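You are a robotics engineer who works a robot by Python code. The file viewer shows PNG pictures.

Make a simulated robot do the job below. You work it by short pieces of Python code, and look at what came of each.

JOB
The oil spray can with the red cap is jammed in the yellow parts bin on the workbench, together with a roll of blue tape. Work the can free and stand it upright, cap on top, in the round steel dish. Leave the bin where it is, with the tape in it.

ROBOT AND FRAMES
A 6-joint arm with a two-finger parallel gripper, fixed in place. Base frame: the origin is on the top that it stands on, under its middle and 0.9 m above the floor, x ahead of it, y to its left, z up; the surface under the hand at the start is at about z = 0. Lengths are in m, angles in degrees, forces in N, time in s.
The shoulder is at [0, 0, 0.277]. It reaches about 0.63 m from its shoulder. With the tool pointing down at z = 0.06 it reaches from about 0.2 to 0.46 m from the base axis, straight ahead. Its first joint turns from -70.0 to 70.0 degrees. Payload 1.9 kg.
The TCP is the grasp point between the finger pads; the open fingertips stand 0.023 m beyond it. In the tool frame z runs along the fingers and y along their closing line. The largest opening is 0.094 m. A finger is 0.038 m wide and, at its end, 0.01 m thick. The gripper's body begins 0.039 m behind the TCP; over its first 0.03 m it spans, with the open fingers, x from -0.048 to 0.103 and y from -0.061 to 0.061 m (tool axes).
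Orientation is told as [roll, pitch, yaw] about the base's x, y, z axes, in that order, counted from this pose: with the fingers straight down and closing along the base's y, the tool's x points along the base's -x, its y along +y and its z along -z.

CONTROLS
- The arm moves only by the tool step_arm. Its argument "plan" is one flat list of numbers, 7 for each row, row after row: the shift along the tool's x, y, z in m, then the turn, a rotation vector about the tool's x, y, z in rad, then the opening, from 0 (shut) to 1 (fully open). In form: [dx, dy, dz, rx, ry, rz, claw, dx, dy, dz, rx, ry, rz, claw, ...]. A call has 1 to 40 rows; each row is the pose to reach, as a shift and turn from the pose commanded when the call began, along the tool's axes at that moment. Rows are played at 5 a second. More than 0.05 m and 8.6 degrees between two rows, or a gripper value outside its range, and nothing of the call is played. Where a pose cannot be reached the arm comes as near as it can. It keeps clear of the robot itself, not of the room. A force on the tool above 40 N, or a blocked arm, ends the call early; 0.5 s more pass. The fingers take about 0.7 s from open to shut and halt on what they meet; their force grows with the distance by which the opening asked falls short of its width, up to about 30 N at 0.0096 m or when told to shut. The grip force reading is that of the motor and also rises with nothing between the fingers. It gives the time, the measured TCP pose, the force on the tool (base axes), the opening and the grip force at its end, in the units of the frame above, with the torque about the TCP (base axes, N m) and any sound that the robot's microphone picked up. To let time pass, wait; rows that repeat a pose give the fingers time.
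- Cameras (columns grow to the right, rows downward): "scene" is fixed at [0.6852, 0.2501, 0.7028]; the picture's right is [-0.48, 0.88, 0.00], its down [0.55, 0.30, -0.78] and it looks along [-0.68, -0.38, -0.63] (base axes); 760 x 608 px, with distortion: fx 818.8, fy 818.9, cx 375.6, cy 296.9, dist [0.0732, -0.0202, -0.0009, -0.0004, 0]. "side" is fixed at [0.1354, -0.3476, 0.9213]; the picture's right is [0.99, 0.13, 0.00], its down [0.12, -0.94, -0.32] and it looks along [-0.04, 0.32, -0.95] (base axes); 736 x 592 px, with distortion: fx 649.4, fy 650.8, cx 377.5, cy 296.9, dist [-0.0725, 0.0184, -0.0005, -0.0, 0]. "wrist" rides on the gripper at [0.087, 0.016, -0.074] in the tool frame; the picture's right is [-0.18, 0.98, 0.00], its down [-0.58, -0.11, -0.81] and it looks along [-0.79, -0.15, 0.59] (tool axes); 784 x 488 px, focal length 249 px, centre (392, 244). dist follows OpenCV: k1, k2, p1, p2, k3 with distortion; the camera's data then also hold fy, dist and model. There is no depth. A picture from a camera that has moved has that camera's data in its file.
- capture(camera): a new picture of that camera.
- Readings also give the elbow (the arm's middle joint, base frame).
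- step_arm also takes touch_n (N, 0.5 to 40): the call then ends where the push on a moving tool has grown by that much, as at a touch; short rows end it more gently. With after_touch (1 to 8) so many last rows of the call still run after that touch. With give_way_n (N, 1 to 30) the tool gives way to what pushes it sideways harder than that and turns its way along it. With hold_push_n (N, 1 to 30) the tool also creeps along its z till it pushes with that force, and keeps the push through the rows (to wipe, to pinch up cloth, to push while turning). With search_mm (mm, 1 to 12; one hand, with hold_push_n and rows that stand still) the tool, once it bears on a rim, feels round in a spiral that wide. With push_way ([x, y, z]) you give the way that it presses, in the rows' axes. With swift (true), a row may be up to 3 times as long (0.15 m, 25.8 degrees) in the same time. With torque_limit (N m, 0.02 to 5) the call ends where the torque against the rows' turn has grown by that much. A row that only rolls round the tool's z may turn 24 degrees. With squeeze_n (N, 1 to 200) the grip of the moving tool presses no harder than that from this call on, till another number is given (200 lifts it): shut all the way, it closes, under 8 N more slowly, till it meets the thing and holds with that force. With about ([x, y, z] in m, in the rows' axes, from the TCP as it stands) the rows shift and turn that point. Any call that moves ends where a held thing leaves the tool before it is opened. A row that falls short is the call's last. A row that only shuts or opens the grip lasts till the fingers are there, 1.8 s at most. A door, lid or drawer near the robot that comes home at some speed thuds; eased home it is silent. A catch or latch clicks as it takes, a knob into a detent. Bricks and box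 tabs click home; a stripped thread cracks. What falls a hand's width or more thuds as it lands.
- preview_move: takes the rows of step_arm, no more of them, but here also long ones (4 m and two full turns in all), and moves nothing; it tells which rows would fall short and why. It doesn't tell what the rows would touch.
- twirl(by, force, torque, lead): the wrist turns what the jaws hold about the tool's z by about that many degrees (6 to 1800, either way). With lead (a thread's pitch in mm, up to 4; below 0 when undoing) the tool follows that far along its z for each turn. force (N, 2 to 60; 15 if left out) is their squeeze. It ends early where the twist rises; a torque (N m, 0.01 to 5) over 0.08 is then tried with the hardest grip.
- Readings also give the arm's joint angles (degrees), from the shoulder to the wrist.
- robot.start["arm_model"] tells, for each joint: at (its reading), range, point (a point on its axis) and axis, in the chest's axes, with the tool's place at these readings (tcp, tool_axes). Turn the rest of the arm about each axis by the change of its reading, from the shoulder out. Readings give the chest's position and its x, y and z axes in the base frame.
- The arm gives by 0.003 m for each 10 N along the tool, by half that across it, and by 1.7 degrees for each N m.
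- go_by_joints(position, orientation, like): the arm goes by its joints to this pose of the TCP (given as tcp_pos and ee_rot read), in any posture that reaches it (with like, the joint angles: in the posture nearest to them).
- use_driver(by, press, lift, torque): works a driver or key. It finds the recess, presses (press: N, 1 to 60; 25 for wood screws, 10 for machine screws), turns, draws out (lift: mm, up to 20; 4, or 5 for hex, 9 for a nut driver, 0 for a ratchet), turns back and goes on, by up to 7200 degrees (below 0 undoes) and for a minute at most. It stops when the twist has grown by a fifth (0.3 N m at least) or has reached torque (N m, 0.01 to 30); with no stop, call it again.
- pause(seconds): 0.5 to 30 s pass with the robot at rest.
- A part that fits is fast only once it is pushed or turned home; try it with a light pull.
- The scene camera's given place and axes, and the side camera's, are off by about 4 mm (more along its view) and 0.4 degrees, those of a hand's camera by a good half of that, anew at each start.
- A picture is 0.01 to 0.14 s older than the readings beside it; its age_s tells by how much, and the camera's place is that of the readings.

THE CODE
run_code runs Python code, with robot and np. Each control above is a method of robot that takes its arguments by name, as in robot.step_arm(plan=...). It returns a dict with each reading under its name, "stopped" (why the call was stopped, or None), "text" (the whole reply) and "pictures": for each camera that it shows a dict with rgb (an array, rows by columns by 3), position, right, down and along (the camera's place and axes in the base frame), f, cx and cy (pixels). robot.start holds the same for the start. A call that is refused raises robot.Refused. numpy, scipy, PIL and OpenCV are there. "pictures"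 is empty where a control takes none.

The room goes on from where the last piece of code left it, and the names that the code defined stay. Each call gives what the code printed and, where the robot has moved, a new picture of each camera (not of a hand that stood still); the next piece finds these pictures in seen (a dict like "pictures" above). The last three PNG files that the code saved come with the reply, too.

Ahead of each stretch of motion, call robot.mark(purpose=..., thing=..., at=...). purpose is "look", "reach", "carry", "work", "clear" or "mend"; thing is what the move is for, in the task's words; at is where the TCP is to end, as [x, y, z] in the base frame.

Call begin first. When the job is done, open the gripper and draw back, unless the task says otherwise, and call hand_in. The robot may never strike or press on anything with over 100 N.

Request:
begin()

```text
The code runs in /workdir/runs/start0.
t: 0.0
tcp_pos: [0.208, -0.1866, 0.2973]
ee_rot: [0.0, 0.0, 0.0]
force: [0.1, 0.0, -0.3]
torque: [-0.01, 0.0, -0.02]
width: 0.094
grasp_force: 0.1
joint angles: [41.8, 13.6, 0.0, 99.7, -22.3, 78.8, -64.1]
elbow: [0.063, -0.0555, 0.521]
chest position: [-0.0, -0.0009, 0.2773]
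chest axes: [[1.0, -0.0002, 0.0], [0.0002, 1.0, 0.0], [0.0, 0.0, 1.0]]
at 0 s; pictures: scene, wrist, side
```

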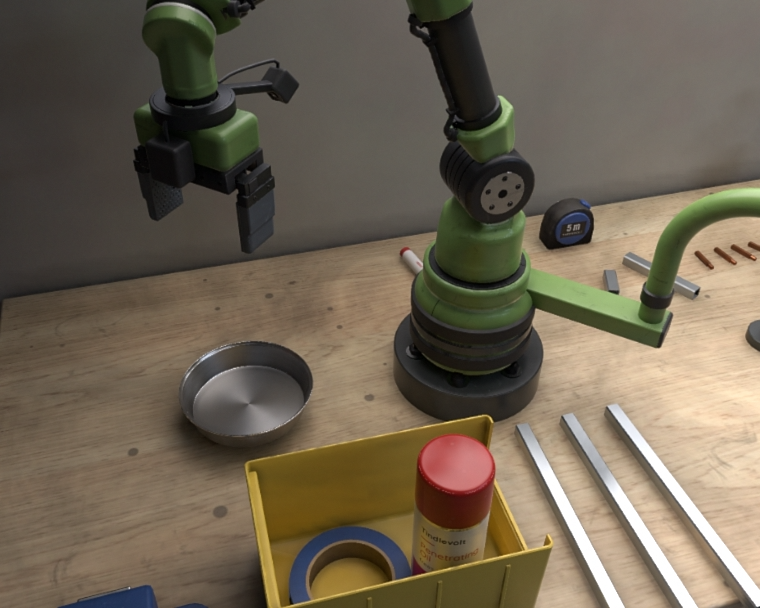

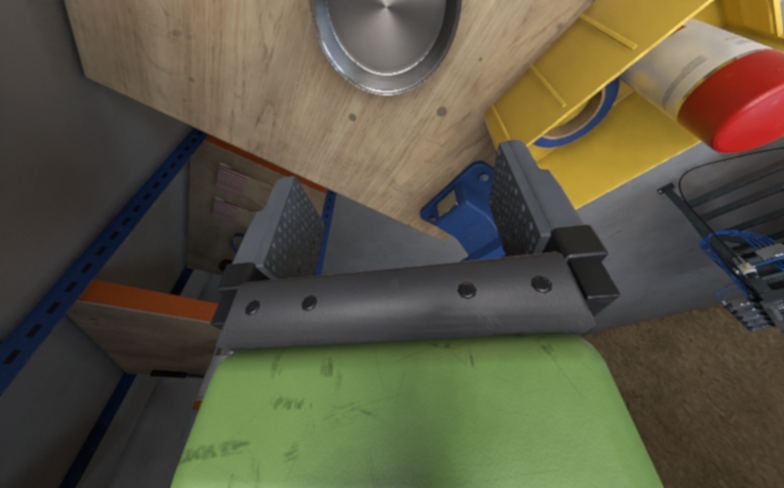

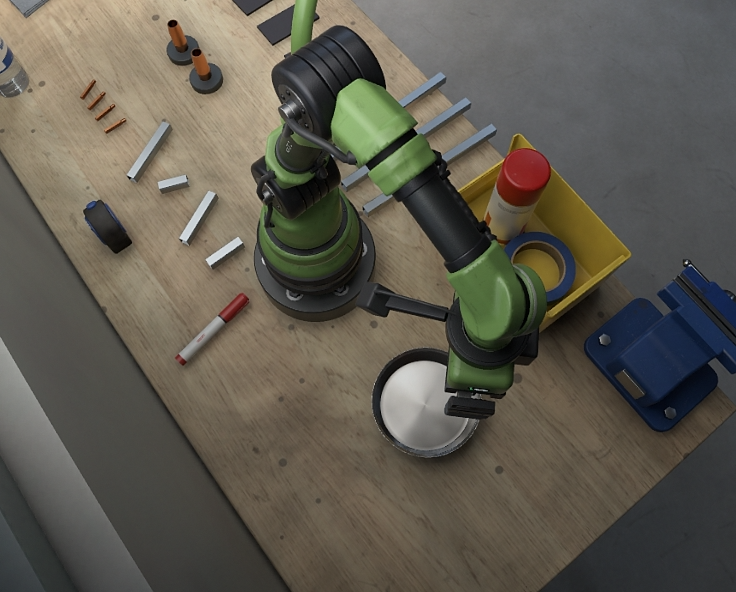

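```python
import cv2, json
from PIL import Image
S=robot.start
print(S.keys())
print(S['arm_model'])
for k,p in S['pictures'].items():
    print(k,{a:(b if a!='rgb' else b.shape) for a,b in p.items()})
def crop(p,box,s,name):
    im=Image.fromarray(p['rgb'] if isinstance(p,dict) else p).crop(box)
    im=im.resize((im.width*s,im.height*s),Image.BICUBIC); im.save(name)
P=S['pictures']
crop(P['scene'],(230,390,570,608),4,'a.png')
crop(P['side'],(430,110,650,340),5,'b.png')
crop(P['wrist'],(470,0,784,230),4,'c.png')
```

```text
dict_keys(['stopped', 'text', 't', 'tcp_pos', 'ee_rot', 'force', 'torque', 'width', 'grasp_force', 'joint angles', 'elbow', 'chest position', 'chest axes', 'pictures', 'arm_model'])
{'at': [41.81, 13.59, 0.0, 99.72, -22.33, 78.8, -64.13], 'range': [[-68.0, 68.0], [-84.0, 118.0], [0.0, 0.0], [2.0, 147.0], [-164.0, 164.0], [-164.0, 164.0], [-172.0, 172.0]], 'point': [[0.0, 0.0, -0.107], [0.0, 0.0, 0.0], [0.0135, -0.0121, 0.0751], [0.0628, -0.0561, 0.2447], [0.1143, -0.1022, 0.2414], [0.2085, -0.1865, 0.1869], [0.2085, -0.1865, 0.1269]], 'axis': [[0.0, 0.0, -1.0], [0.6667, 0.7454, 0.0], [0.0, 0.0, 0.0], [0.6667, 0.7454, 0.0], [0.6845, -0.6122, -0.3957], [0.7793, 0.3776, -0.5001], [0.0001, 0.0, -1.0]], 'slides': [False, False, False, False, False, False, False], 'tcp': [0.2085, -0.1865, 0.0199], 'tool_axes': [[-1.0, 0.0003, -0.0001], [0.0003, 1.0, 0.0], [0.0001, 0.0, -1.0]]}
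scene {'position': array([0.6852, 0.2501, 0.7028]), 'right': array([-0.4835,  0.8754,  0.    ]), 'down': array([ 0.5513,  0.3045, -0.7767]), 'along': array([-0.6799, -0.3755, -0.6298]), 'f': 818.8, 'cx': 375.6, 'cy': 296.9, 'fy': 818.9, 'dist': array([ 0.0732, -0.0202, -0.0009, -0.0004,  0.    ]), 'model': 'radial', 'age_s': 0.045, 'rgb': (608, 760, 3)}
wrist {'position': array([ 0.1218, -0.1709,  0.3694]), 'right': array([ 0.1848,  0.9828, -0.0013]), 'down': array([ 0.5803, -0.108 ,  0.8072]), 'along': array([ 0.7931, -0.15  , -0.5903]), 'f': 249.2, 'cx': 392.0, 'cy': 244.0, 'age_s': 0.023, 'rgb': (488, 784, 3)}
side {'position': array([ 0.1354, -0.3476,  0.9213]), 'right': array([0.9921, 0.1257, 0.    ]), 'down': array([ 0.119 , -0.9393, -0.3219]), 'along': array([-0.0405,  0.3193, -0.9468]), 'f': 649.4, 'cx': 377.5, 'cy': 296.9, 'fy': 650.8, 'dist': array([-0.0725,  0.0184, -0.0005, -0.    ,  0.    ]), 'model': 'radial', 'age_s': 0.036, 'rgb': (592, 736, 3)}
at 0 s; pictures: a.png, b.png, c.png
```

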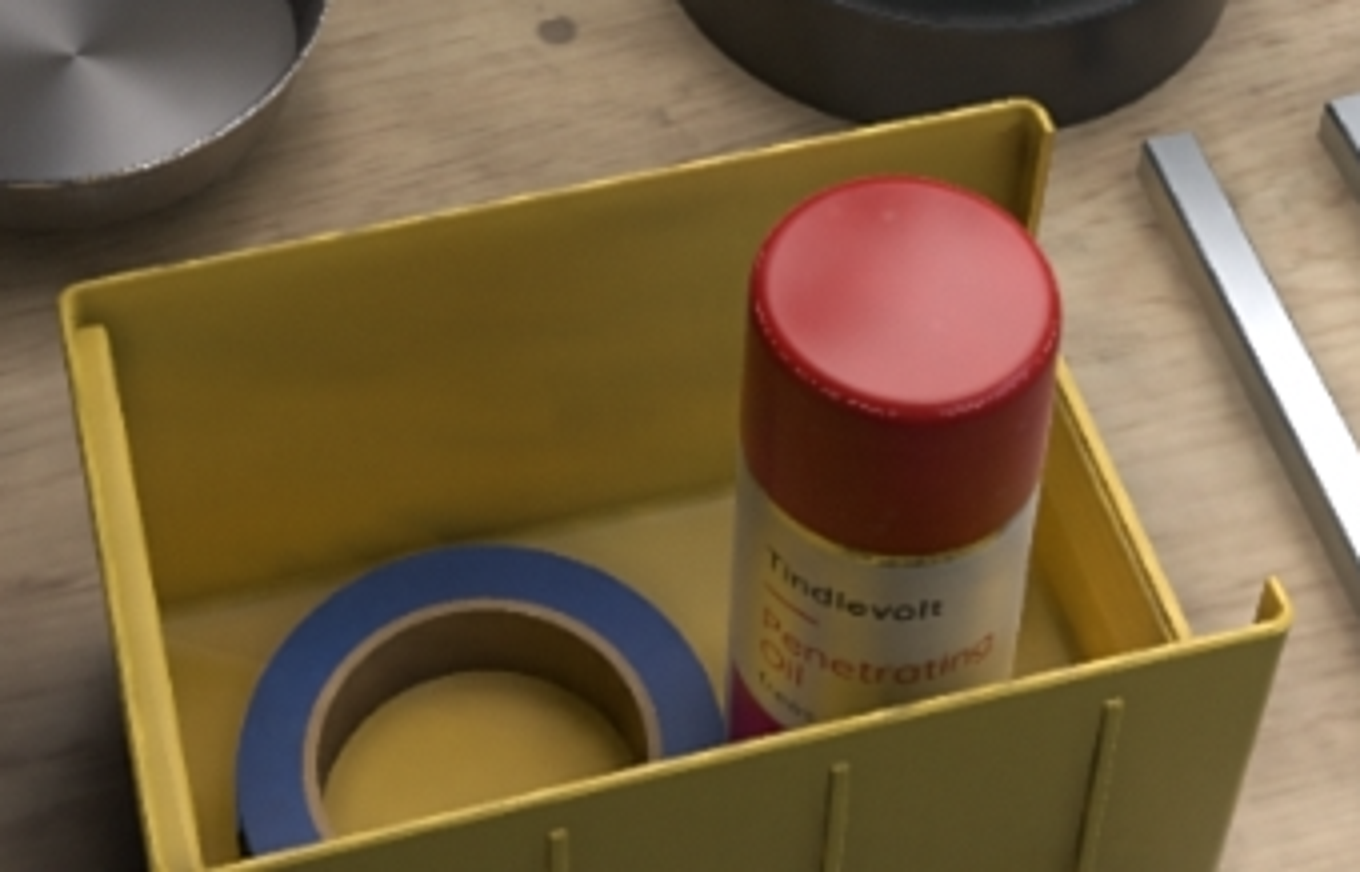

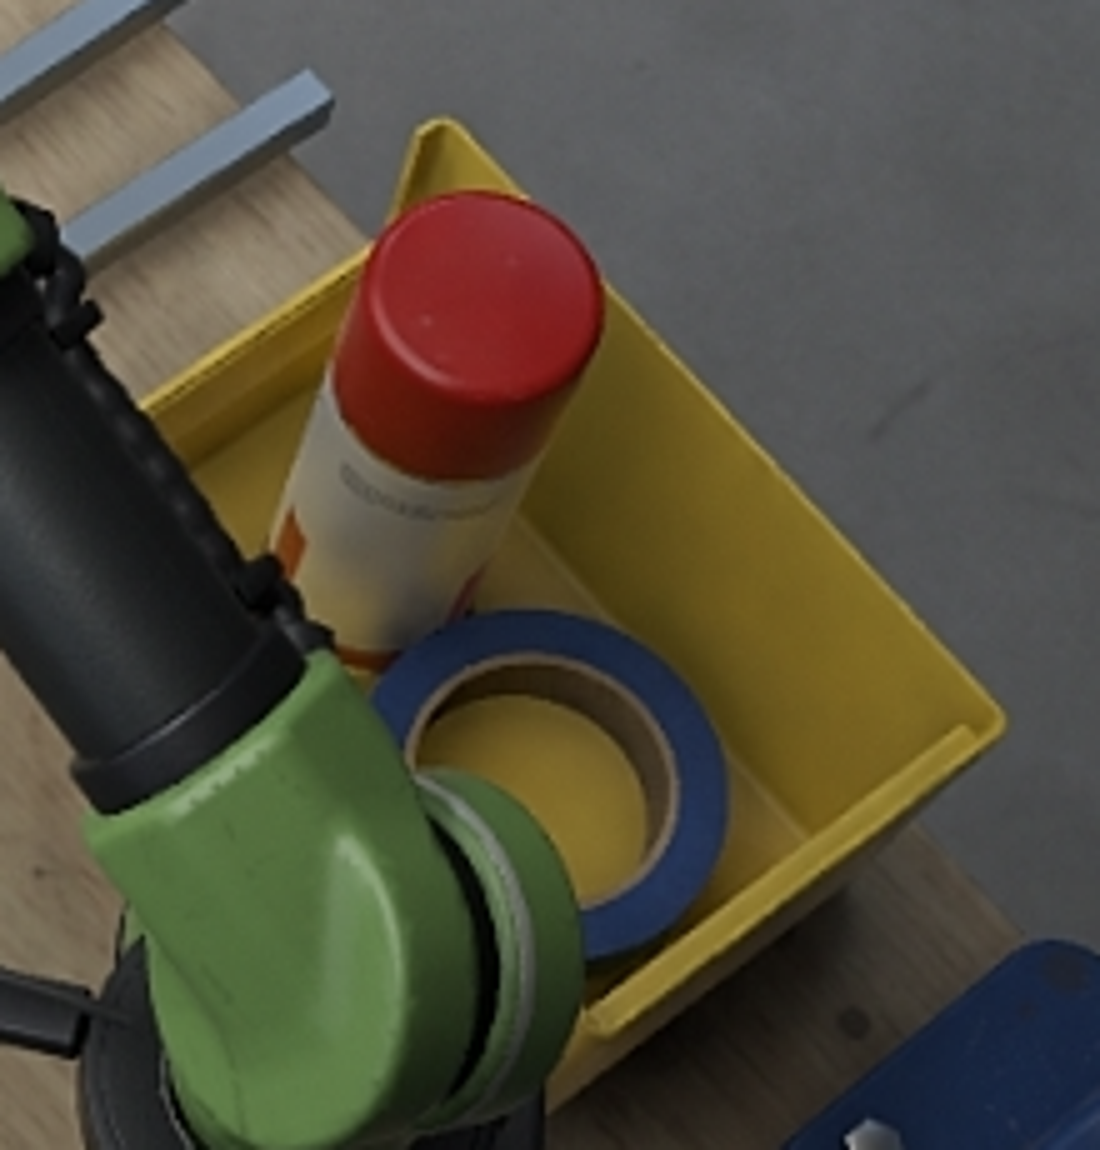

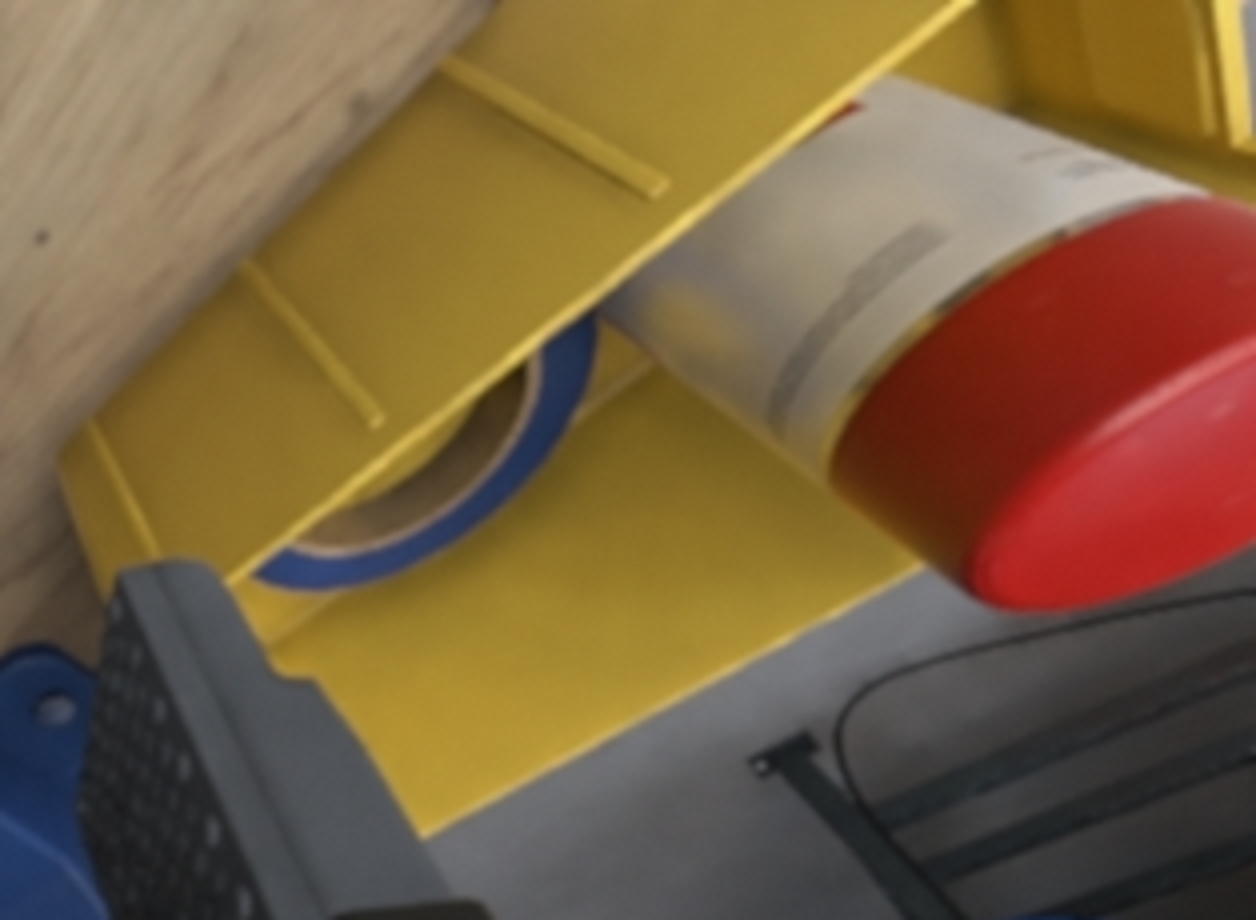

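```python
from scipy.optimize import least_squares
from scipy.spatial.transform import Rotation as Rot
def KD(p):
    K=np.array([[p['f'],0,p['cx']],[0,p.get('fy',p['f']),p['cy']],[0,0,1.]])
    D=np.array(p.get('dist',np.zeros(5)),float)
    R=np.array([p['right'],p['down'],p['along']],float)
    return K,D,R
def proj(p,X):
    K,D,R=KD(p); X=np.atleast_2d(np.array(X,float))
    Xc=(X-p['position'])@R.T
    uv,_=cv2.projectPoints(Xc.reshape(-1,1,3),np.zeros(3),np.zeros(3),K,D)
    return uv.reshape(-1,2)
def ray(p,uv):
    K,D,R=KD(p)
    n=cv2.undistortPoints(np.array(uv,float).reshape(1,1,2),K,D).ravel()
    d=R.T@np.array([n[0],n[1],1]); return d/np.linalg.norm(d)
def onz(p,uv,z):
    d=ray(p,uv); o=p['position']; return o+d*(z-o[2])/d[2]
def tri(obs):
    A=np.zeros((3,3));b=np.zeros(3)
    for p,uv in obs:
        d=ray(p,uv);M=np.eye(3)-np.outer(d,d);A+=M;b+=M@p['position']
    X=np.linalg.solve(A,b)
    return X,[np.round(proj(p,X)[0]-uv,1) for p,uv in obs]
np.set_printoptions(precision=4,suppress=True)
sc,sd,wr=P['scene'],P['side'],P['wrist']
A=lambda u,v:np.array([230+u/4-.5,390+v/4-.5])
B=lambda u,v:np.array([430+u/5-.5,110+v/5-.5])
C=lambda u,v:np.array([470+u/4-.5,v/4-.5])
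print('cap top',tri([(sc,A(906,293)),(sd,B(487,293))]))
print('tape top centre',tri([(sc,A(482,755)),(sd,B(543,782))]))
print('bin corner far front',tri([(sc,A(1288,622)),(sd,B(445,120))]))
print('bin corner far back',tri([(wr,C(425,835)),(sd,B(1003,722))]))
print('dish centre',tri([(sc,(249,403.5)),(sd,(427.5,402)),(wr,(386,7))]))
crop(sc,(165,325,330,460),7,'a.png')
crop(sd,(360,335,500,470),7,'b.png')
crop(wr,(300,0,480,110),6,'c.png')
```

```text
cap top (array([0.2752, 0.0998, 0.1812]), [array([ 2.1, -0.8]), array([0.7, 1.2])])
tape top centre (array([0.3273, 0.0278, 0.034 ]), [array([ 1.8, -0.6]), array([0.7, 0.9])])
bin corner far front (array([0.2712, 0.1866, 0.1269]), [array([ 2.8, -1.2]), array([0.9, 1.5])])
bin corner far back (array([0.433 , 0.0379, 0.1098]), [array([-6. ,  0.9]), array([-1.5, -5. ])])
dish centre (array([ 0.1847, -0.1892,  0.0192]), [array([ 1.5, -0.2]), array([-0.6,  0.9]), array([0.3, 2.3])])
at 0 s; pictures: a.png, b.png, c.png
```

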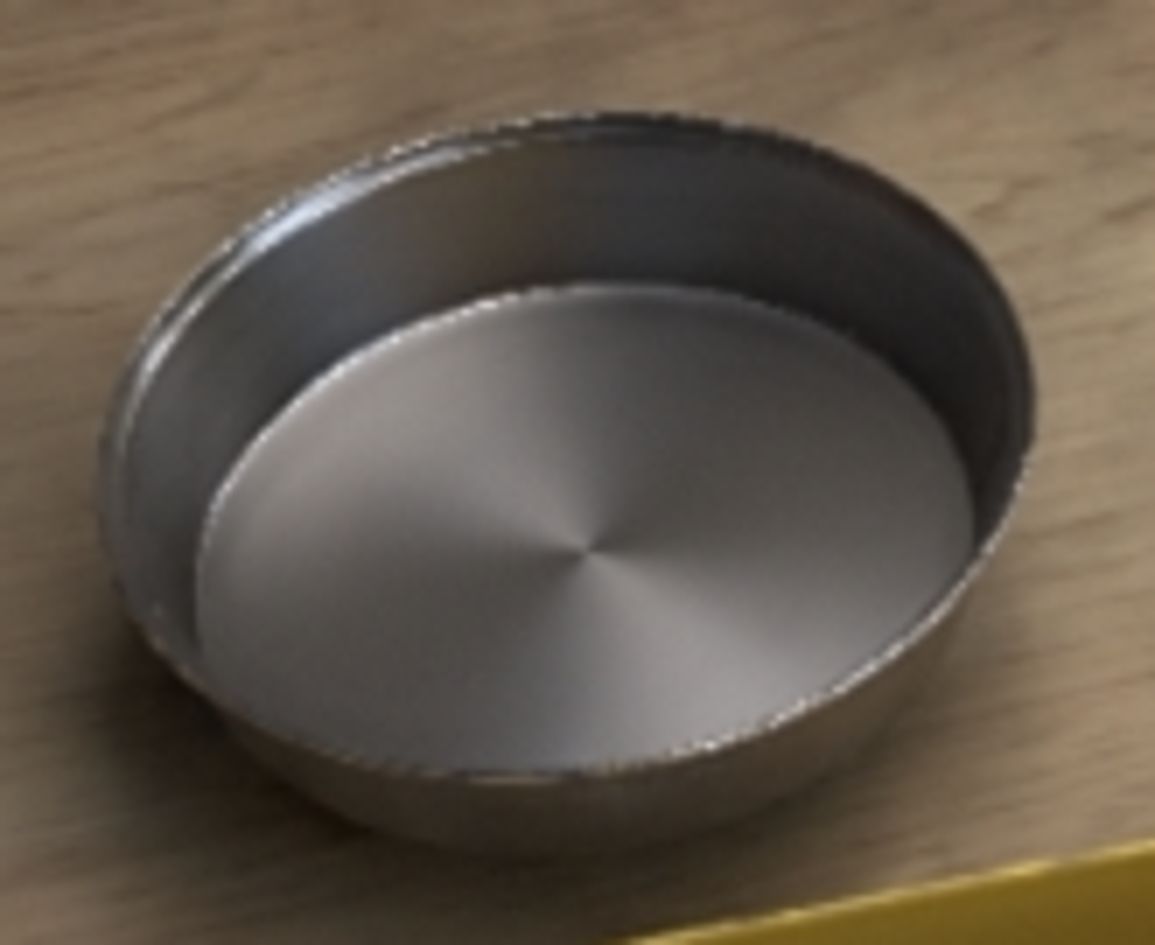

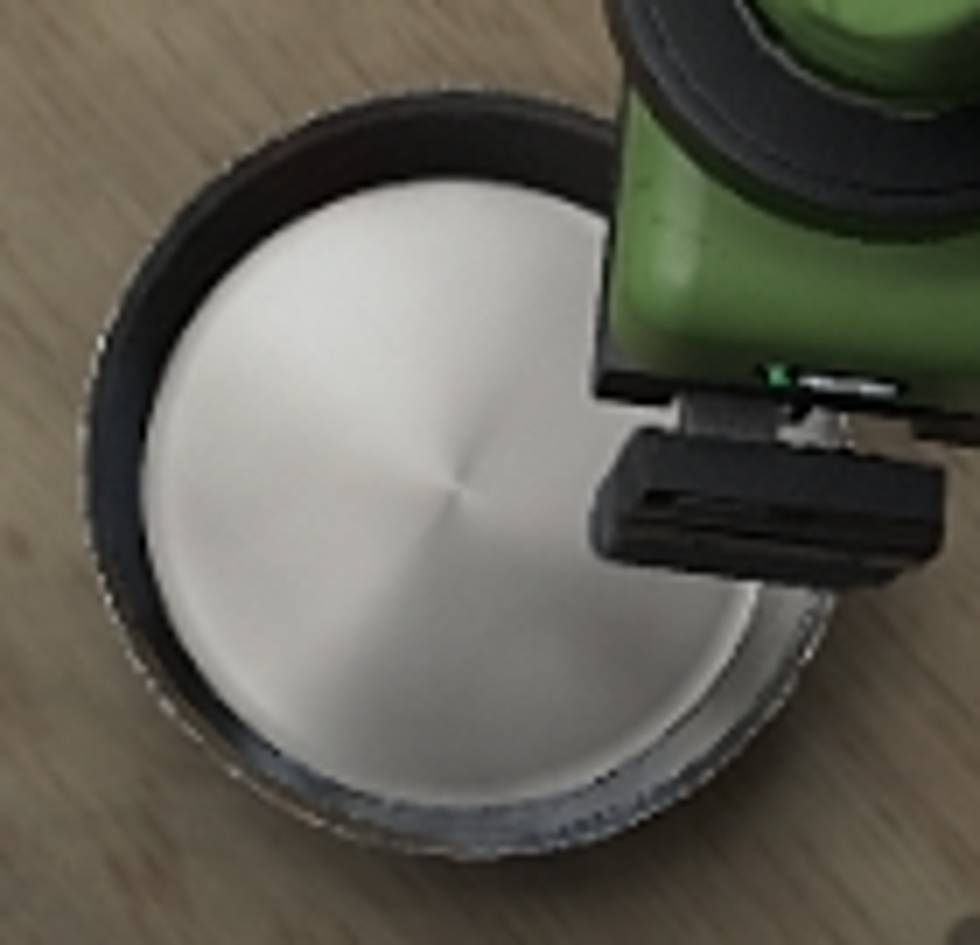

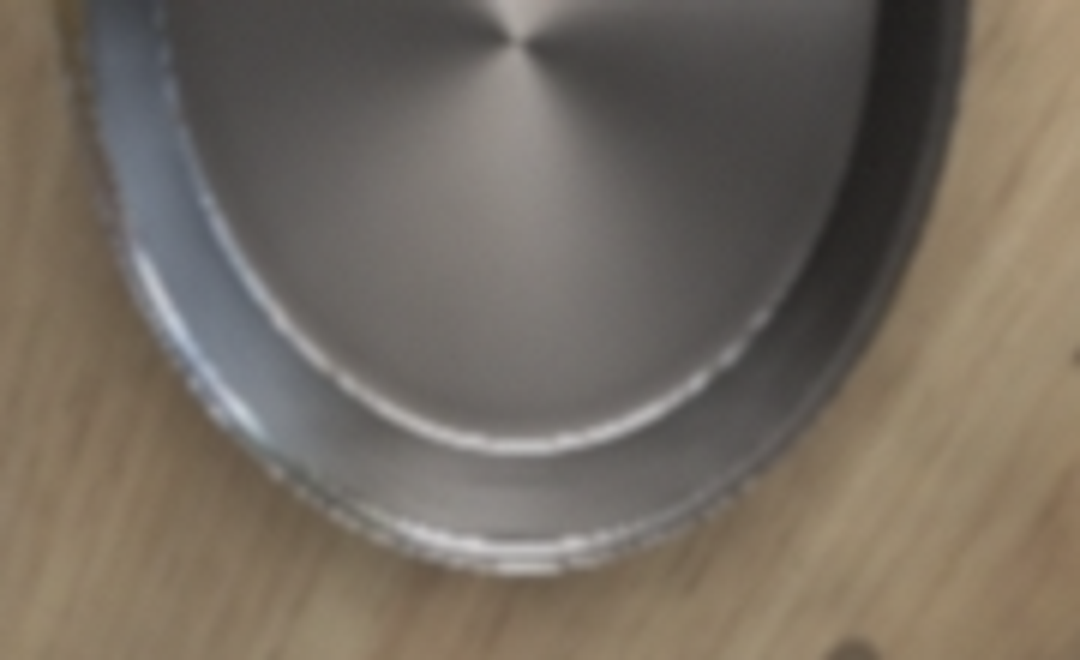

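```python
# average several still pictures for less grain
def avg(cam,n=6):
    ps=[robot.capture(camera=cam)['pictures'][cam] for i in range(n)]
    q=dict(ps[-1]); q['rgb']=np.mean([p['rgb'].astype(float) for p in ps],0).round().astype(np.uint8); return q
sc,sd,wr=avg('scene'),avg('side'),avg('wrist')
for uv in [(133,452),(220,511),(369,397),(269,268),(240,309),(267,309),(339,324)]:
    X=onz(sc,uv,0); print(uv,X,proj(sd,X),proj(wr,X))
print('dish centre',tri([(sc,(248.4,403.4)),(sd,(424.8,404.5)),(wr,(385.8,6.7))]))
crop(sc,(0,220,460,608),3,'a.png')
crop(sd,(250,250,736,592),3,'b.png')
crop(wr,(50,0,600,260),3,'c.png')
```

```text
(133, 452) [ 0.2918 -0.2712  0.    ] [[496.6929 473.3772]] [[346.8232 116.1698]]
(220, 511) [ 0.3087 -0.14   -0.    ] [[514.8928 381.8656]] [[437.0397 110.9534]]
(369, 397) [ 0.0949 -0.0848  0.    ] [[372.6513 327.4186]] [[ 500.5928 -194.0261]]
(269, 268) [-0.0573 -0.3332  0.    ] [[239.8279 486.3811]] [[ -85.0673 -710.8847]]
(240, 309) [ 0.0366 -0.315   0.    ] [[309.15   482.1705]] [[ 164.7203 -236.9413]]
(267, 309) [ 0.0192 -0.2836  0.    ] [[300.3231 457.3786]] [[ 182.3178 -316.7822]]
(339, 324) [-0.001  -0.1836  0.    ] [[297.5933 385.0441]] [[ 321.3615 -504.5066]]
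dish centre (array([ 0.1832, -0.1912,  0.0166]), [array([ 1.7, -0. ]), array([0.7, 0. ]), array([-1.6,  0.5])])
at 0 s; pictures: a.png, b.png, c.png
```

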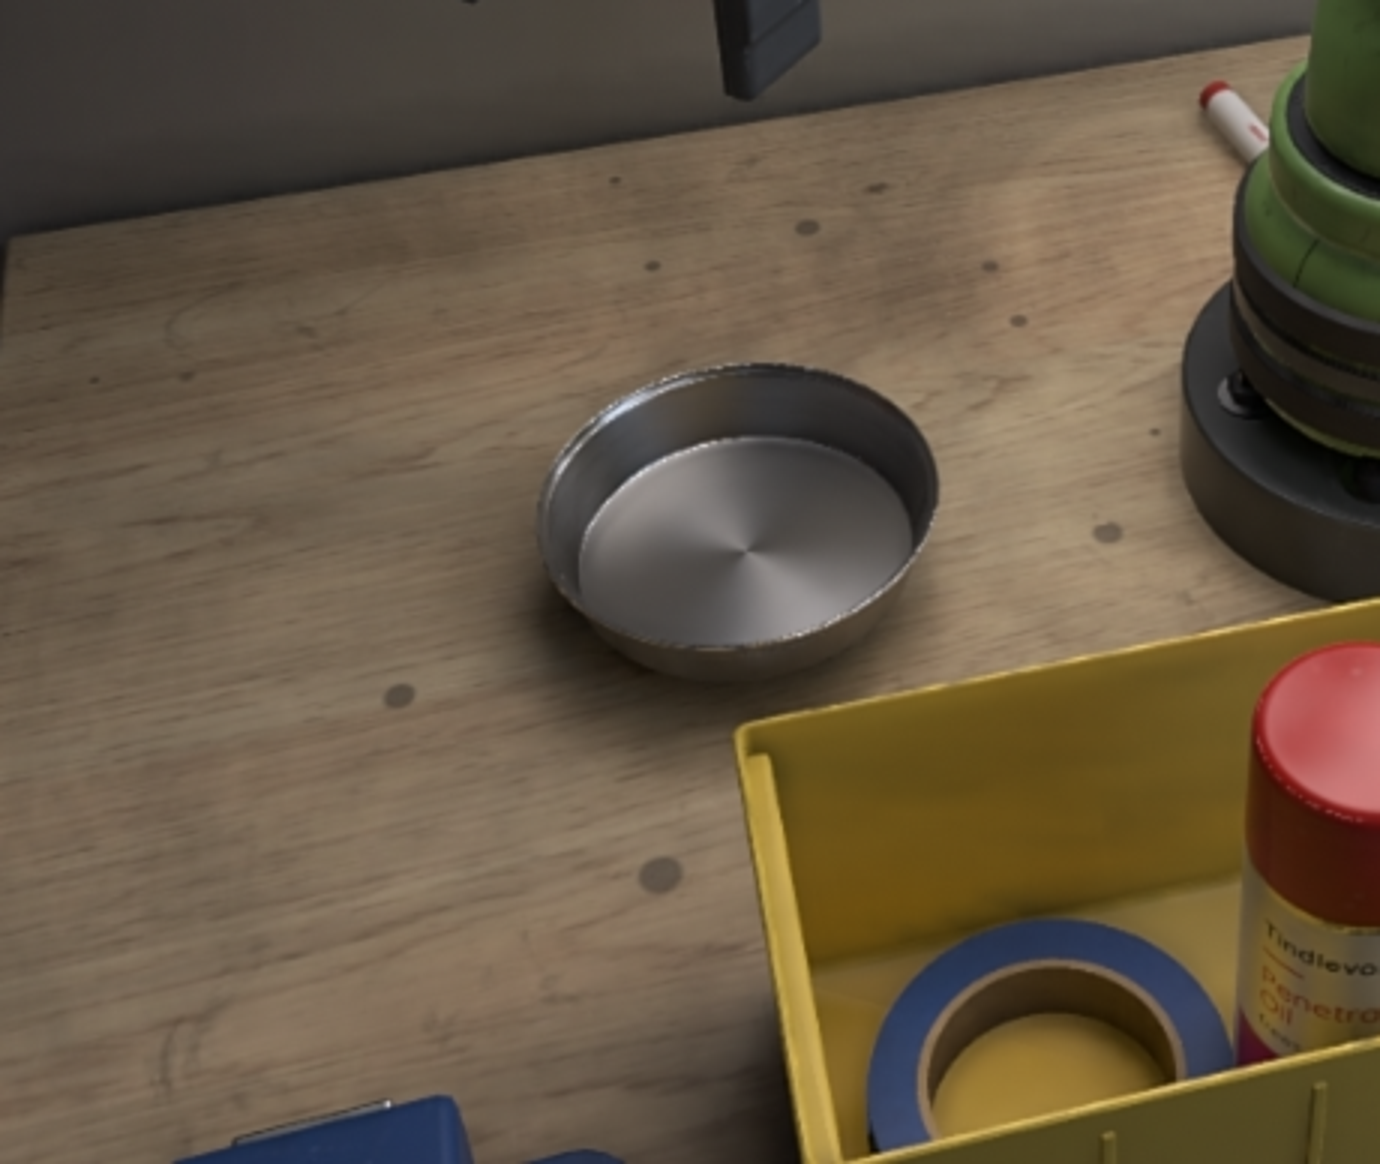

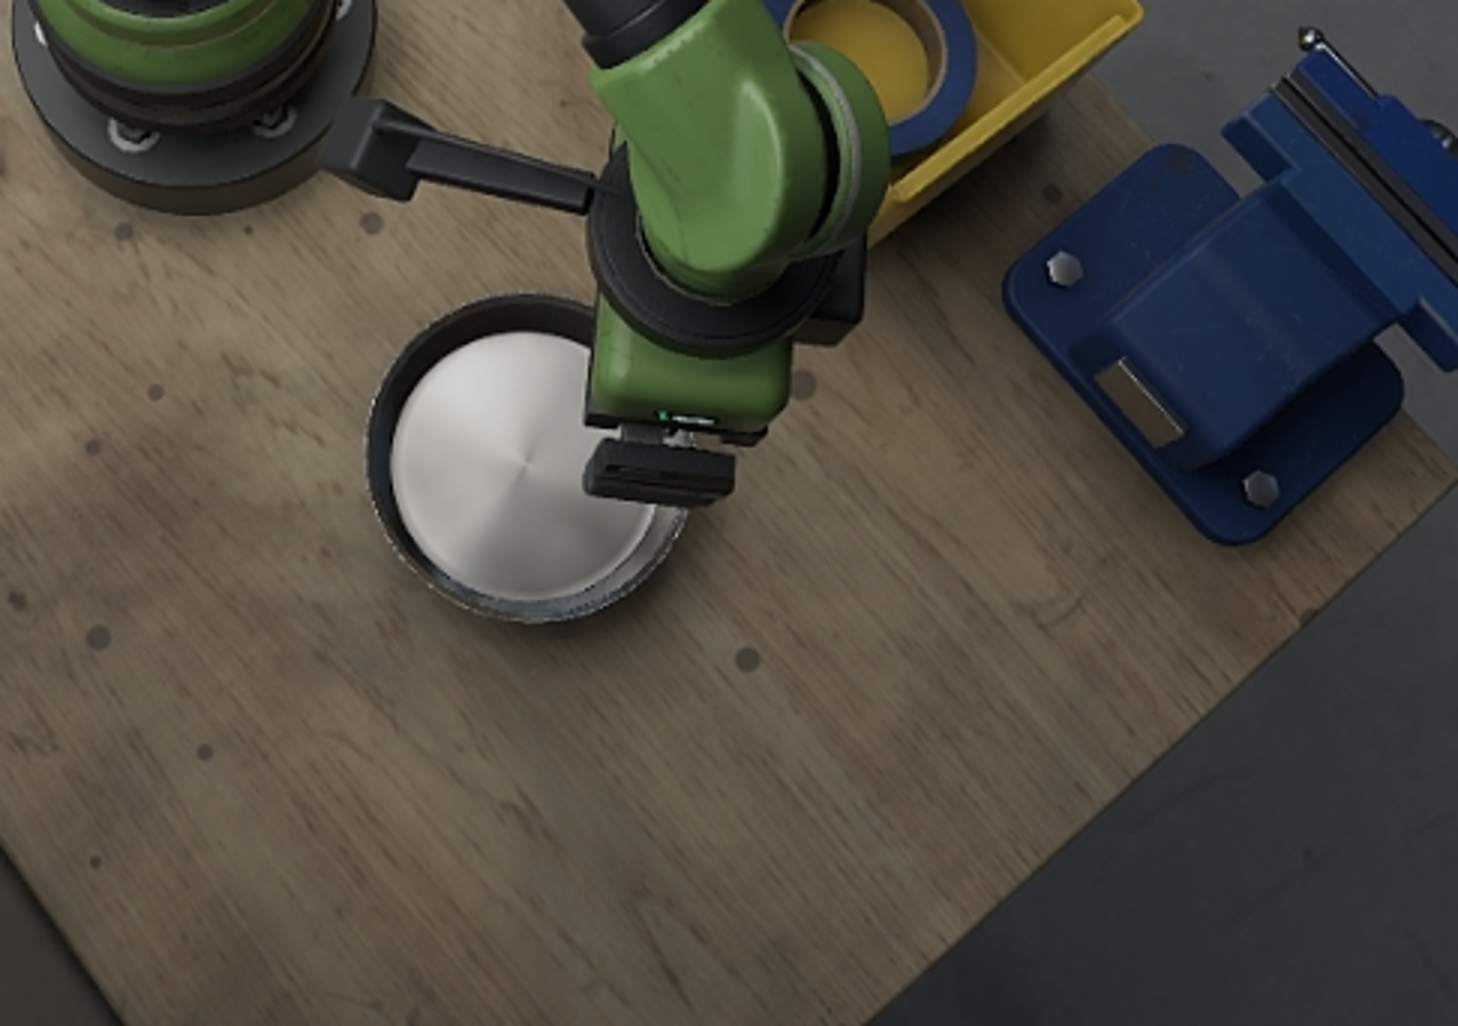

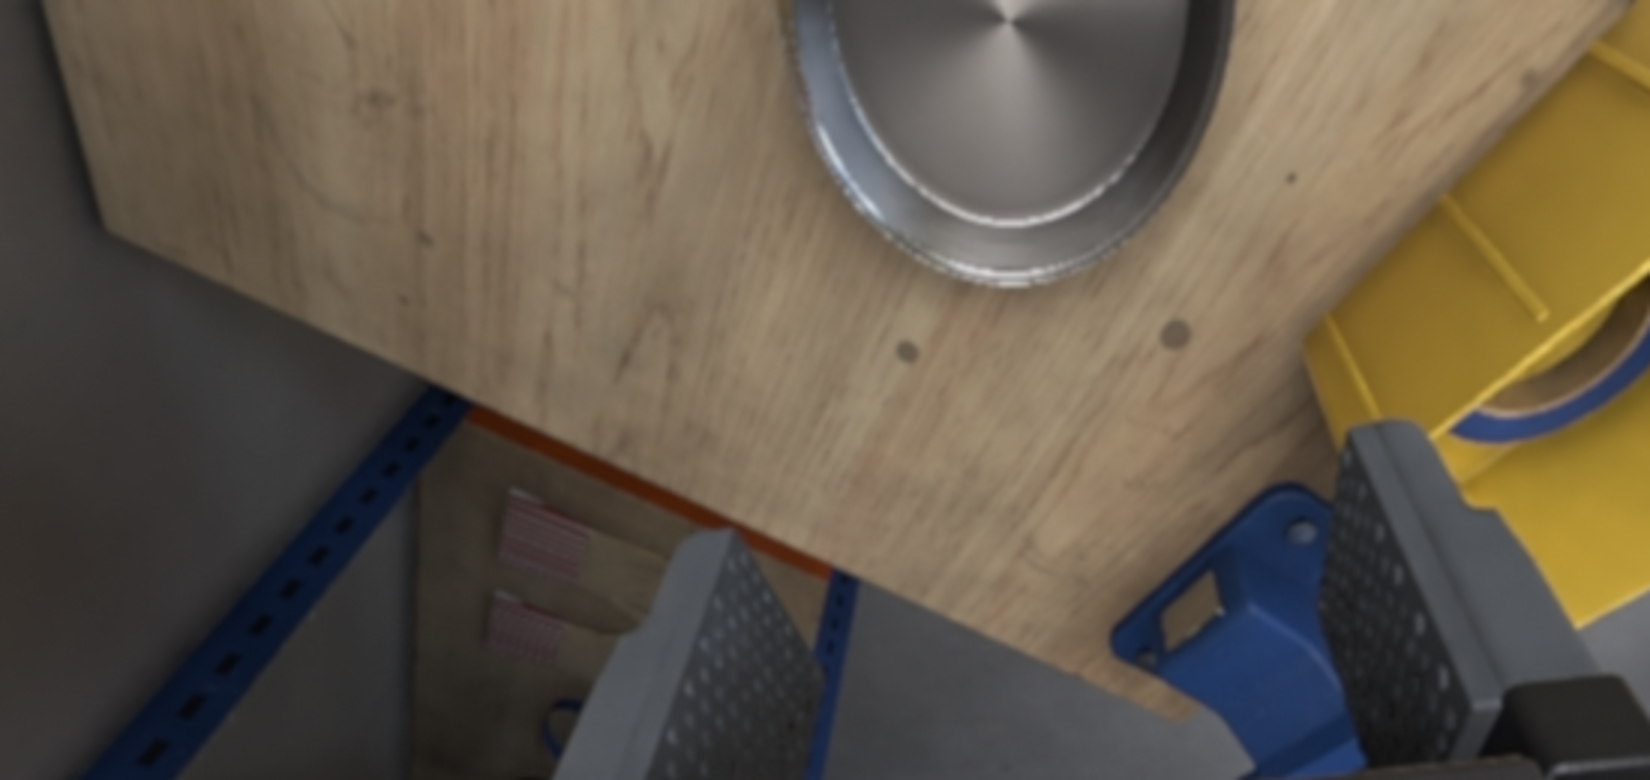

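```python
a=lambda u,v:np.array([u/3-.5,220+v/3-.5]); b=lambda u,v:np.array([250+u/3-.5,250+v/3-.5]); c=lambda u,v:np.array([50+u/3-.5,v/3-.5])
pts=[({0:a(399,696),1:b(747,659),2:c(907,351)},0),
({0:a(661,874),1:b(802,384),2:c(1175,334)},0),
({0:a(1107,532),1:b(371,223)},0),
({0:a(1155,432),1:b(249,231)},0),
({0:a(1018,321),1:b(155,392)},0),
({0:a(990,266),1:b(93,447)},0),
({0:a(807,228),1:b(98,637)},0),
({0:a(653,266),1:b(205,752)},0),
({0:a(616,180),1:b(96,862)},0),
({0:a(95,380),2:c(403,300)},0),
({0:a(186,376),2:c(425,238)},0),
({0:np.array((248.4,403.4)),1:np.array((424.8,404.5)),2:np.array((385.8,6.7))},None),
({0:A(906,293),1:B(487,293)},None),
({0:A(1288,622),1:B(445,120)},None)]
cams=[sc,sd,wr]
def adj(p,x):
    q=dict(p); R=Rot.from_rotvec(x[3:6]).as_matrix()
    q['position']=p['position']+x[:3]
    for k in('right','down','along'): q[k]=R@p[k]
    return q
X0=[tri([(cams[i],uv) for i,uv in o.items()])[0] for o,z in pts]
print(np.array(X0))
def res(x):
    cs=[adj(cams[i],x[6*i:6*i+6]) for i in range(3)]
    r=[]
    for i,s in enumerate((1,1,.6)):
        r+=list(x[6*i:6*i+3]/(.003*s))+list(x[6*i+3:6*i+6]/np.radians(.3*s))
    for j,(o,z) in enumerate(pts):
        X=x[18+3*j:21+3*j]
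        for i,uv in o.items(): r+=list((proj(cs[i],X)[0]-uv)/(.4 if j<12 else 1))
        if z is not None: r.append((X[2]-z)/.0005)
    return np.array(r)
sol=least_squares(res,np.r_[np.zeros(18),np.ravel(X0)],x_scale=.001)
print(sol.cost); print(sol.x[:18].reshape(3,6)); print(sol.x[18:].reshape(-1,3))
cx=sol.x[:18].reshape(3,6)
sc2,sd2,wr2=[adj(cams[i],cx[i]) for i in range(3)]
crop(sc,(395,420,515,590),7,'a.png')
crop(sd,(470,135,570,265),8,'b.png')
crop(wr,(604,0,784,170),6,'c.png')
```

```text
[[ 0.2932 -0.2657  0.0042]
 [ 0.3097 -0.1355  0.0042]
 [ 0.0966 -0.0822  0.0042]
 [ 0.0374 -0.0933  0.0035]
 [ 0.0048 -0.1781  0.0033]
 [-0.0203 -0.2079  0.0039]
 [-0.0031 -0.2943  0.0038]
 [ 0.0532 -0.338   0.0047]
 [ 0.0119 -0.3911  0.0048]
 [ 0.2267 -0.4872  0.0067]
 [ 0.2069 -0.4566  0.0064]
 [ 0.1832 -0.1912  0.0166]
 [ 0.2752  0.0998  0.1812]
 [ 0.2712  0.1866  0.1269]]
8.312852243724006
[[ 0.002   0.0014  0.0001  0.0066  0.003   0.0039]
 [ 0.0005  0.0007 -0.0046 -0.0011 -0.0009  0.0008]
 [-0.0009 -0.0008  0.0025 -0.0006 -0.0007 -0.0017]]
[[ 0.2943 -0.266  -0.0001]
 [ 0.3108 -0.1349  0.    ]
 [ 0.0964 -0.0813  0.0001]
 [ 0.0374 -0.0924 -0.    ]
 [ 0.0051 -0.1774 -0.0001]
 [-0.02   -0.2073  0.0001]
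 [-0.0026 -0.2937 -0.0001]
 [ 0.0537 -0.3375 -0.    ]
 [ 0.0125 -0.3907 -0.    ]
 [ 0.2267 -0.4912  0.0002]
 [ 0.2067 -0.4605  0.0001]
 [ 0.1835 -0.1911  0.0119]
 [ 0.2747  0.1008  0.1774]
 [ 0.2704  0.1881  0.123 ]]
at 0 s; pictures: a.png, b.png, c.png
```

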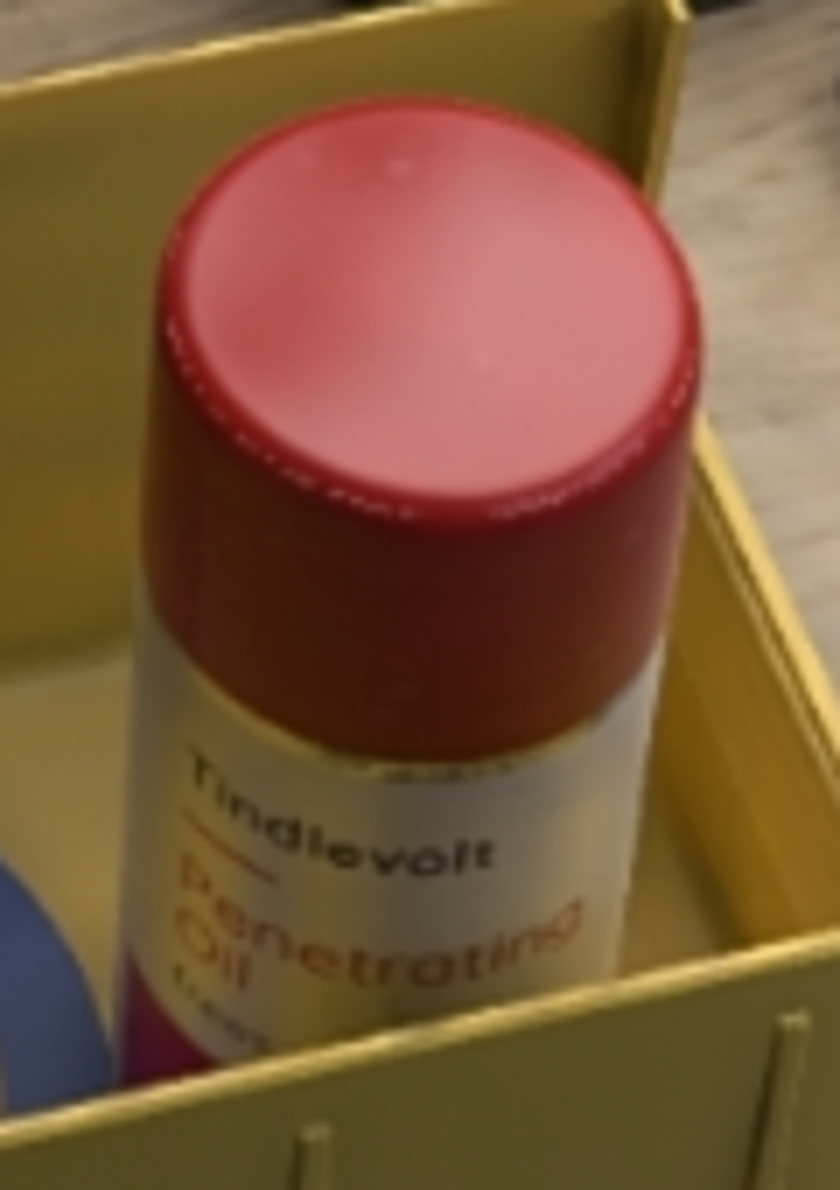

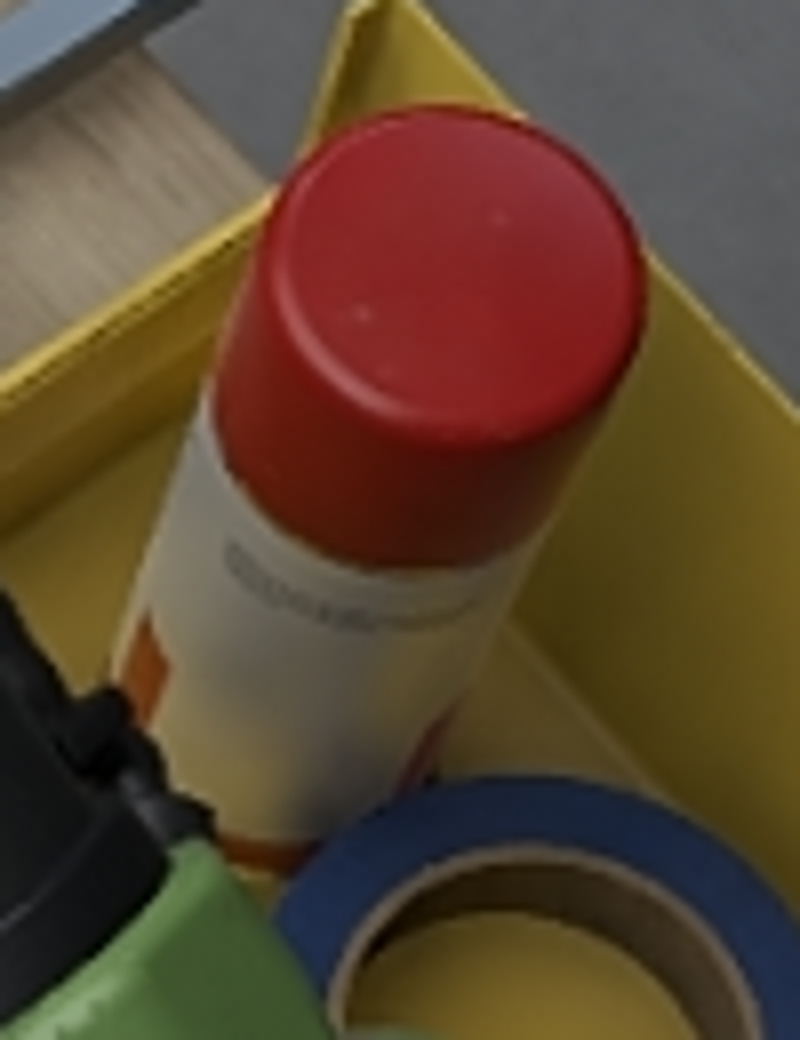

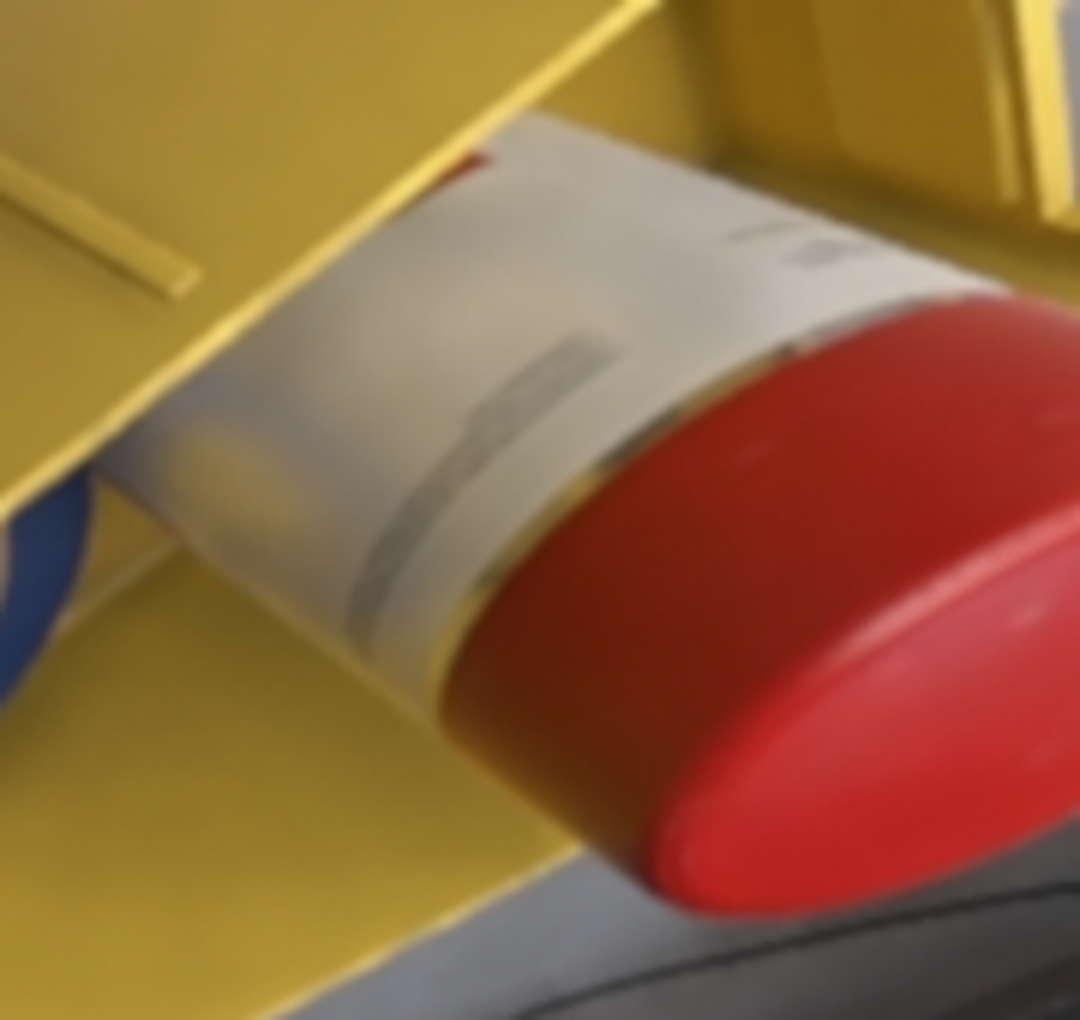

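```python
a=lambda u,v:np.array([395+u/7-.5,420+v/7-.5]); b=lambda u,v:np.array([470+u/8-.5,135+v/8-.5]); c=lambda u,v:np.array([604+u/6-.5,v/6-.5])
sil=[(sc2,a(134,640)),(sc2,a(122,850)),(sc2,a(113,1050)),(sc2,a(667,640)),(sc2,a(640,820)),(sc2,a(616,965)),
(sd2,b(203,400)),(sd2,b(150,560)),(sd2,b(112,672)),(sd2,b(545,530)),(sd2,b(500,620)),(sd2,b(445,735)),
(wr2,c(560,115)),(wr2,c(780,200)),(wr2,c(980,278)),(wr2,c(110,480)),(wr2,c(270,603)),(wr2,c(420,720))]
def rs(x):
    o=np.array([x[0],x[1],.1]); d=np.array([x[2],x[3],1]); d/=np.linalg.norm(d)
    r=[]
    for p,uv in sil:
        n=np.cross(ray(p,uv),d); n/=np.linalg.norm(n)
        r.append(abs(n@(o-p['position']))-x[4])
    return np.array(r)*1000
s=least_squares(rs,[.275,.1,0,0,.029]); print(s.x,s.fun)
canx=s.x
def oncyl(p,uv,x):
    o=np.array([x[0],x[1],.1]); d=np.array([x[2],x[3],1]); d/=np.linalg.norm(d)
    M=np.eye(3)-np.outer(d,d); r=ray(p,uv); e=M@(p['position']-o); q=M@r
    t=np.roots([q@q,2*e@q,e@e-x[4]**2]).real.min(); return p['position']+t*r
print('cap bottom',oncyl(sc2,a(420,762),s.x),oncyl(sd2,b(380,567),s.x),oncyl(wr2,c(660,440),s.x))
print('can bottom',oncyl(sd2,b(260,872),s.x))
print('top specks',tri([(sc2,a(400,166)),(sd2,b(361,315)),(wr2,c(1028,614))]),tri([(sc2,a(486,359)),(sd2,b(499,219))]))
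print('tape',tri([(sc2,A(482,755)),(sd2,B(543,782))]))
for uv in [B(728,790),B(540,608),B(375,700)]: print('tape edge',onz(sd2,uv,.03))
for n,uv in [('near back',A(65,297)),('near front',A(1030,100)),('far front',A(1288,622))]: print(n,onz(sc2,uv,.123))
print('far back',onz(sd2,B(1003,722),.123))
for uv in [B(145,405),B(365,252)]:
    for z in (.05,.06,.07,.08): X=onz(sd2,uv,z); print('front lip',X,(proj(sc2,X)[0]-[230,390]+.5)*4)
```

```text
[ 0.2743  0.101  -0.009  -0.0043  0.0319] [ 0.4238  0.4254  0.1115  0.28    0.1954 -0.1666 -0.5499 -0.6401 -0.556
 -0.0391 -0.2339 -0.0741  0.829   0.4376  0.0918 -0.4285 -0.2124  0.1059]
cap bottom [0.3023 0.1155 0.1335] [0.2726 0.069  0.1325] [0.2534 0.0764 0.1329]
can bottom [0.2757 0.0695 0.0035]
top specks (array([0.2588, 0.0893, 0.1785]), [array([-0.2,  0.2]), array([-0.3, -0. ]), array([0.1, 0.3])]) (array([0.2803, 0.11  , 0.1789]), [array([-0.3,  0.1]), array([-0.1, -0.2])])
tape (array([0.3271, 0.0294, 0.0287]), [array([-0.3,  0.1]), array([-0.2, -0.1])])
tape edge [0.3818 0.0331 0.03  ]
tape edge [0.3236 0.0845 0.03  ]
tape edge [0.276  0.0483 0.03  ]
near back [ 0.3253 -0.0782  0.123 ]
near front [0.1641 0.0865 0.123 ]
far front [0.2704 0.1881 0.123 ]
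far back [0.4294 0.0224 0.123 ]
front lip [0.1984 0.126  0.05  ] [1098.8189  462.1022]
front lip [0.1977 0.1205 0.06  ] [1082.8926  424.4821]
front lip [0.197 0.115 0.07 ] [1066.8368  386.5487]
front lip [0.1962 0.1096 0.08  ] [1050.649  348.296]
front lip [0.2608 0.1869 0.05  ] [1252.0905  783.8725]
front lip [0.2594 0.1808 0.06  ] [1233.3393  739.9682]
front lip [0.2579 0.1746 0.07  ] [1214.4704  695.7799]
front lip [0.2565 0.1685 0.08  ] [1195.4821  651.3027]
at 0 s; pictures: none, as the robot has not moved
```

```python
R0=np.diag([-1.,1,-1])
def Rof(rpy): return Rot.from_euler('xyz',rpy,degrees=True).as_matrix()@R0
cmd={'p':np.array(S['tcp_pos'],float),'R':Rof(S['ee_rot'])}
def rows(poses):
    out=[]
    for p,R,g in poses:
        out+=list(cmd['R'].T@(np.array(p)-cmd['p']))+list(Rot.from_matrix(cmd['R'].T@R).as_rotvec())+[g]
    return [float(v) for v in out]
def go(poses,**k):
    r=robot.step_arm(plan=rows(poses),**k)
    if r['stopped']: cmd['p']=np.array(r['tcp_pos'],float); cmd['R']=Rof(r['ee_rot'])
    else: cmd['p']=np.array(poses[-1][0],float); cmd['R']=poses[-1][1]
    print(r['text']); return r
def bez(P,t):
    P=[np.array(p,float) for p in P]
    while len(P)>1: P=[(1-t)*P[i]+t*P[i+1] for i in range(len(P)-1)]
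    return P[0]
def curve(P,n):
    ts=np.linspace(0,1,400); Q=np.array([bez(P,t) for t in ts]); L=np.r_[0,np.cumsum(np.linalg.norm(np.diff(Q,axis=0),axis=1))]
    u=np.arange(1,n+1)/n; e=u*u*(3-2*u)
    return [(bez(P,np.interp(s*L[-1],L,ts)),s) for s in e]
can=np.array([.2742,.1008]); dish=np.array([.1835,-.1911]); YAW=42
app=[(p,Rof([0,0,YAW*s]),1) for p,s in curve([cmd['p'],[.26,.0,.30],[*can,.30],[*can,.225]],12)]
print(np.array([p for p,_,_ in app]))
print(robot.preview_move(plan=rows(app+[([*can,.145],Rof([0,0,YAW]),1),([*can,.31],Rof([0,0,YAW]),1),([.27,-.06,.31],Rof([0,0,15]),1),([*dish,.29],Rof([0,0,-15]),1),([*dish,.154],Rof([0,0,-15]),1)]))['text'])
```

```text
[[ 0.2097 -0.1803  0.2974]
 [ 0.2145 -0.163   0.2976]
 [ 0.2215 -0.1368  0.2979]
 [ 0.2301 -0.1039  0.2981]
 [ 0.2394 -0.0664  0.2978]
 [ 0.2489 -0.0266  0.2963]
 [ 0.2577  0.0131  0.2925]
 [ 0.2652  0.0501  0.2847]
 [ 0.2708  0.0801  0.27  ]
 [ 0.2735  0.0965  0.2489]
 [ 0.2742  0.1005  0.2315]
 [ 0.2742  0.1008  0.225 ]]
every row is in reach
at 0 s; pictures: scene, wrist, side
```

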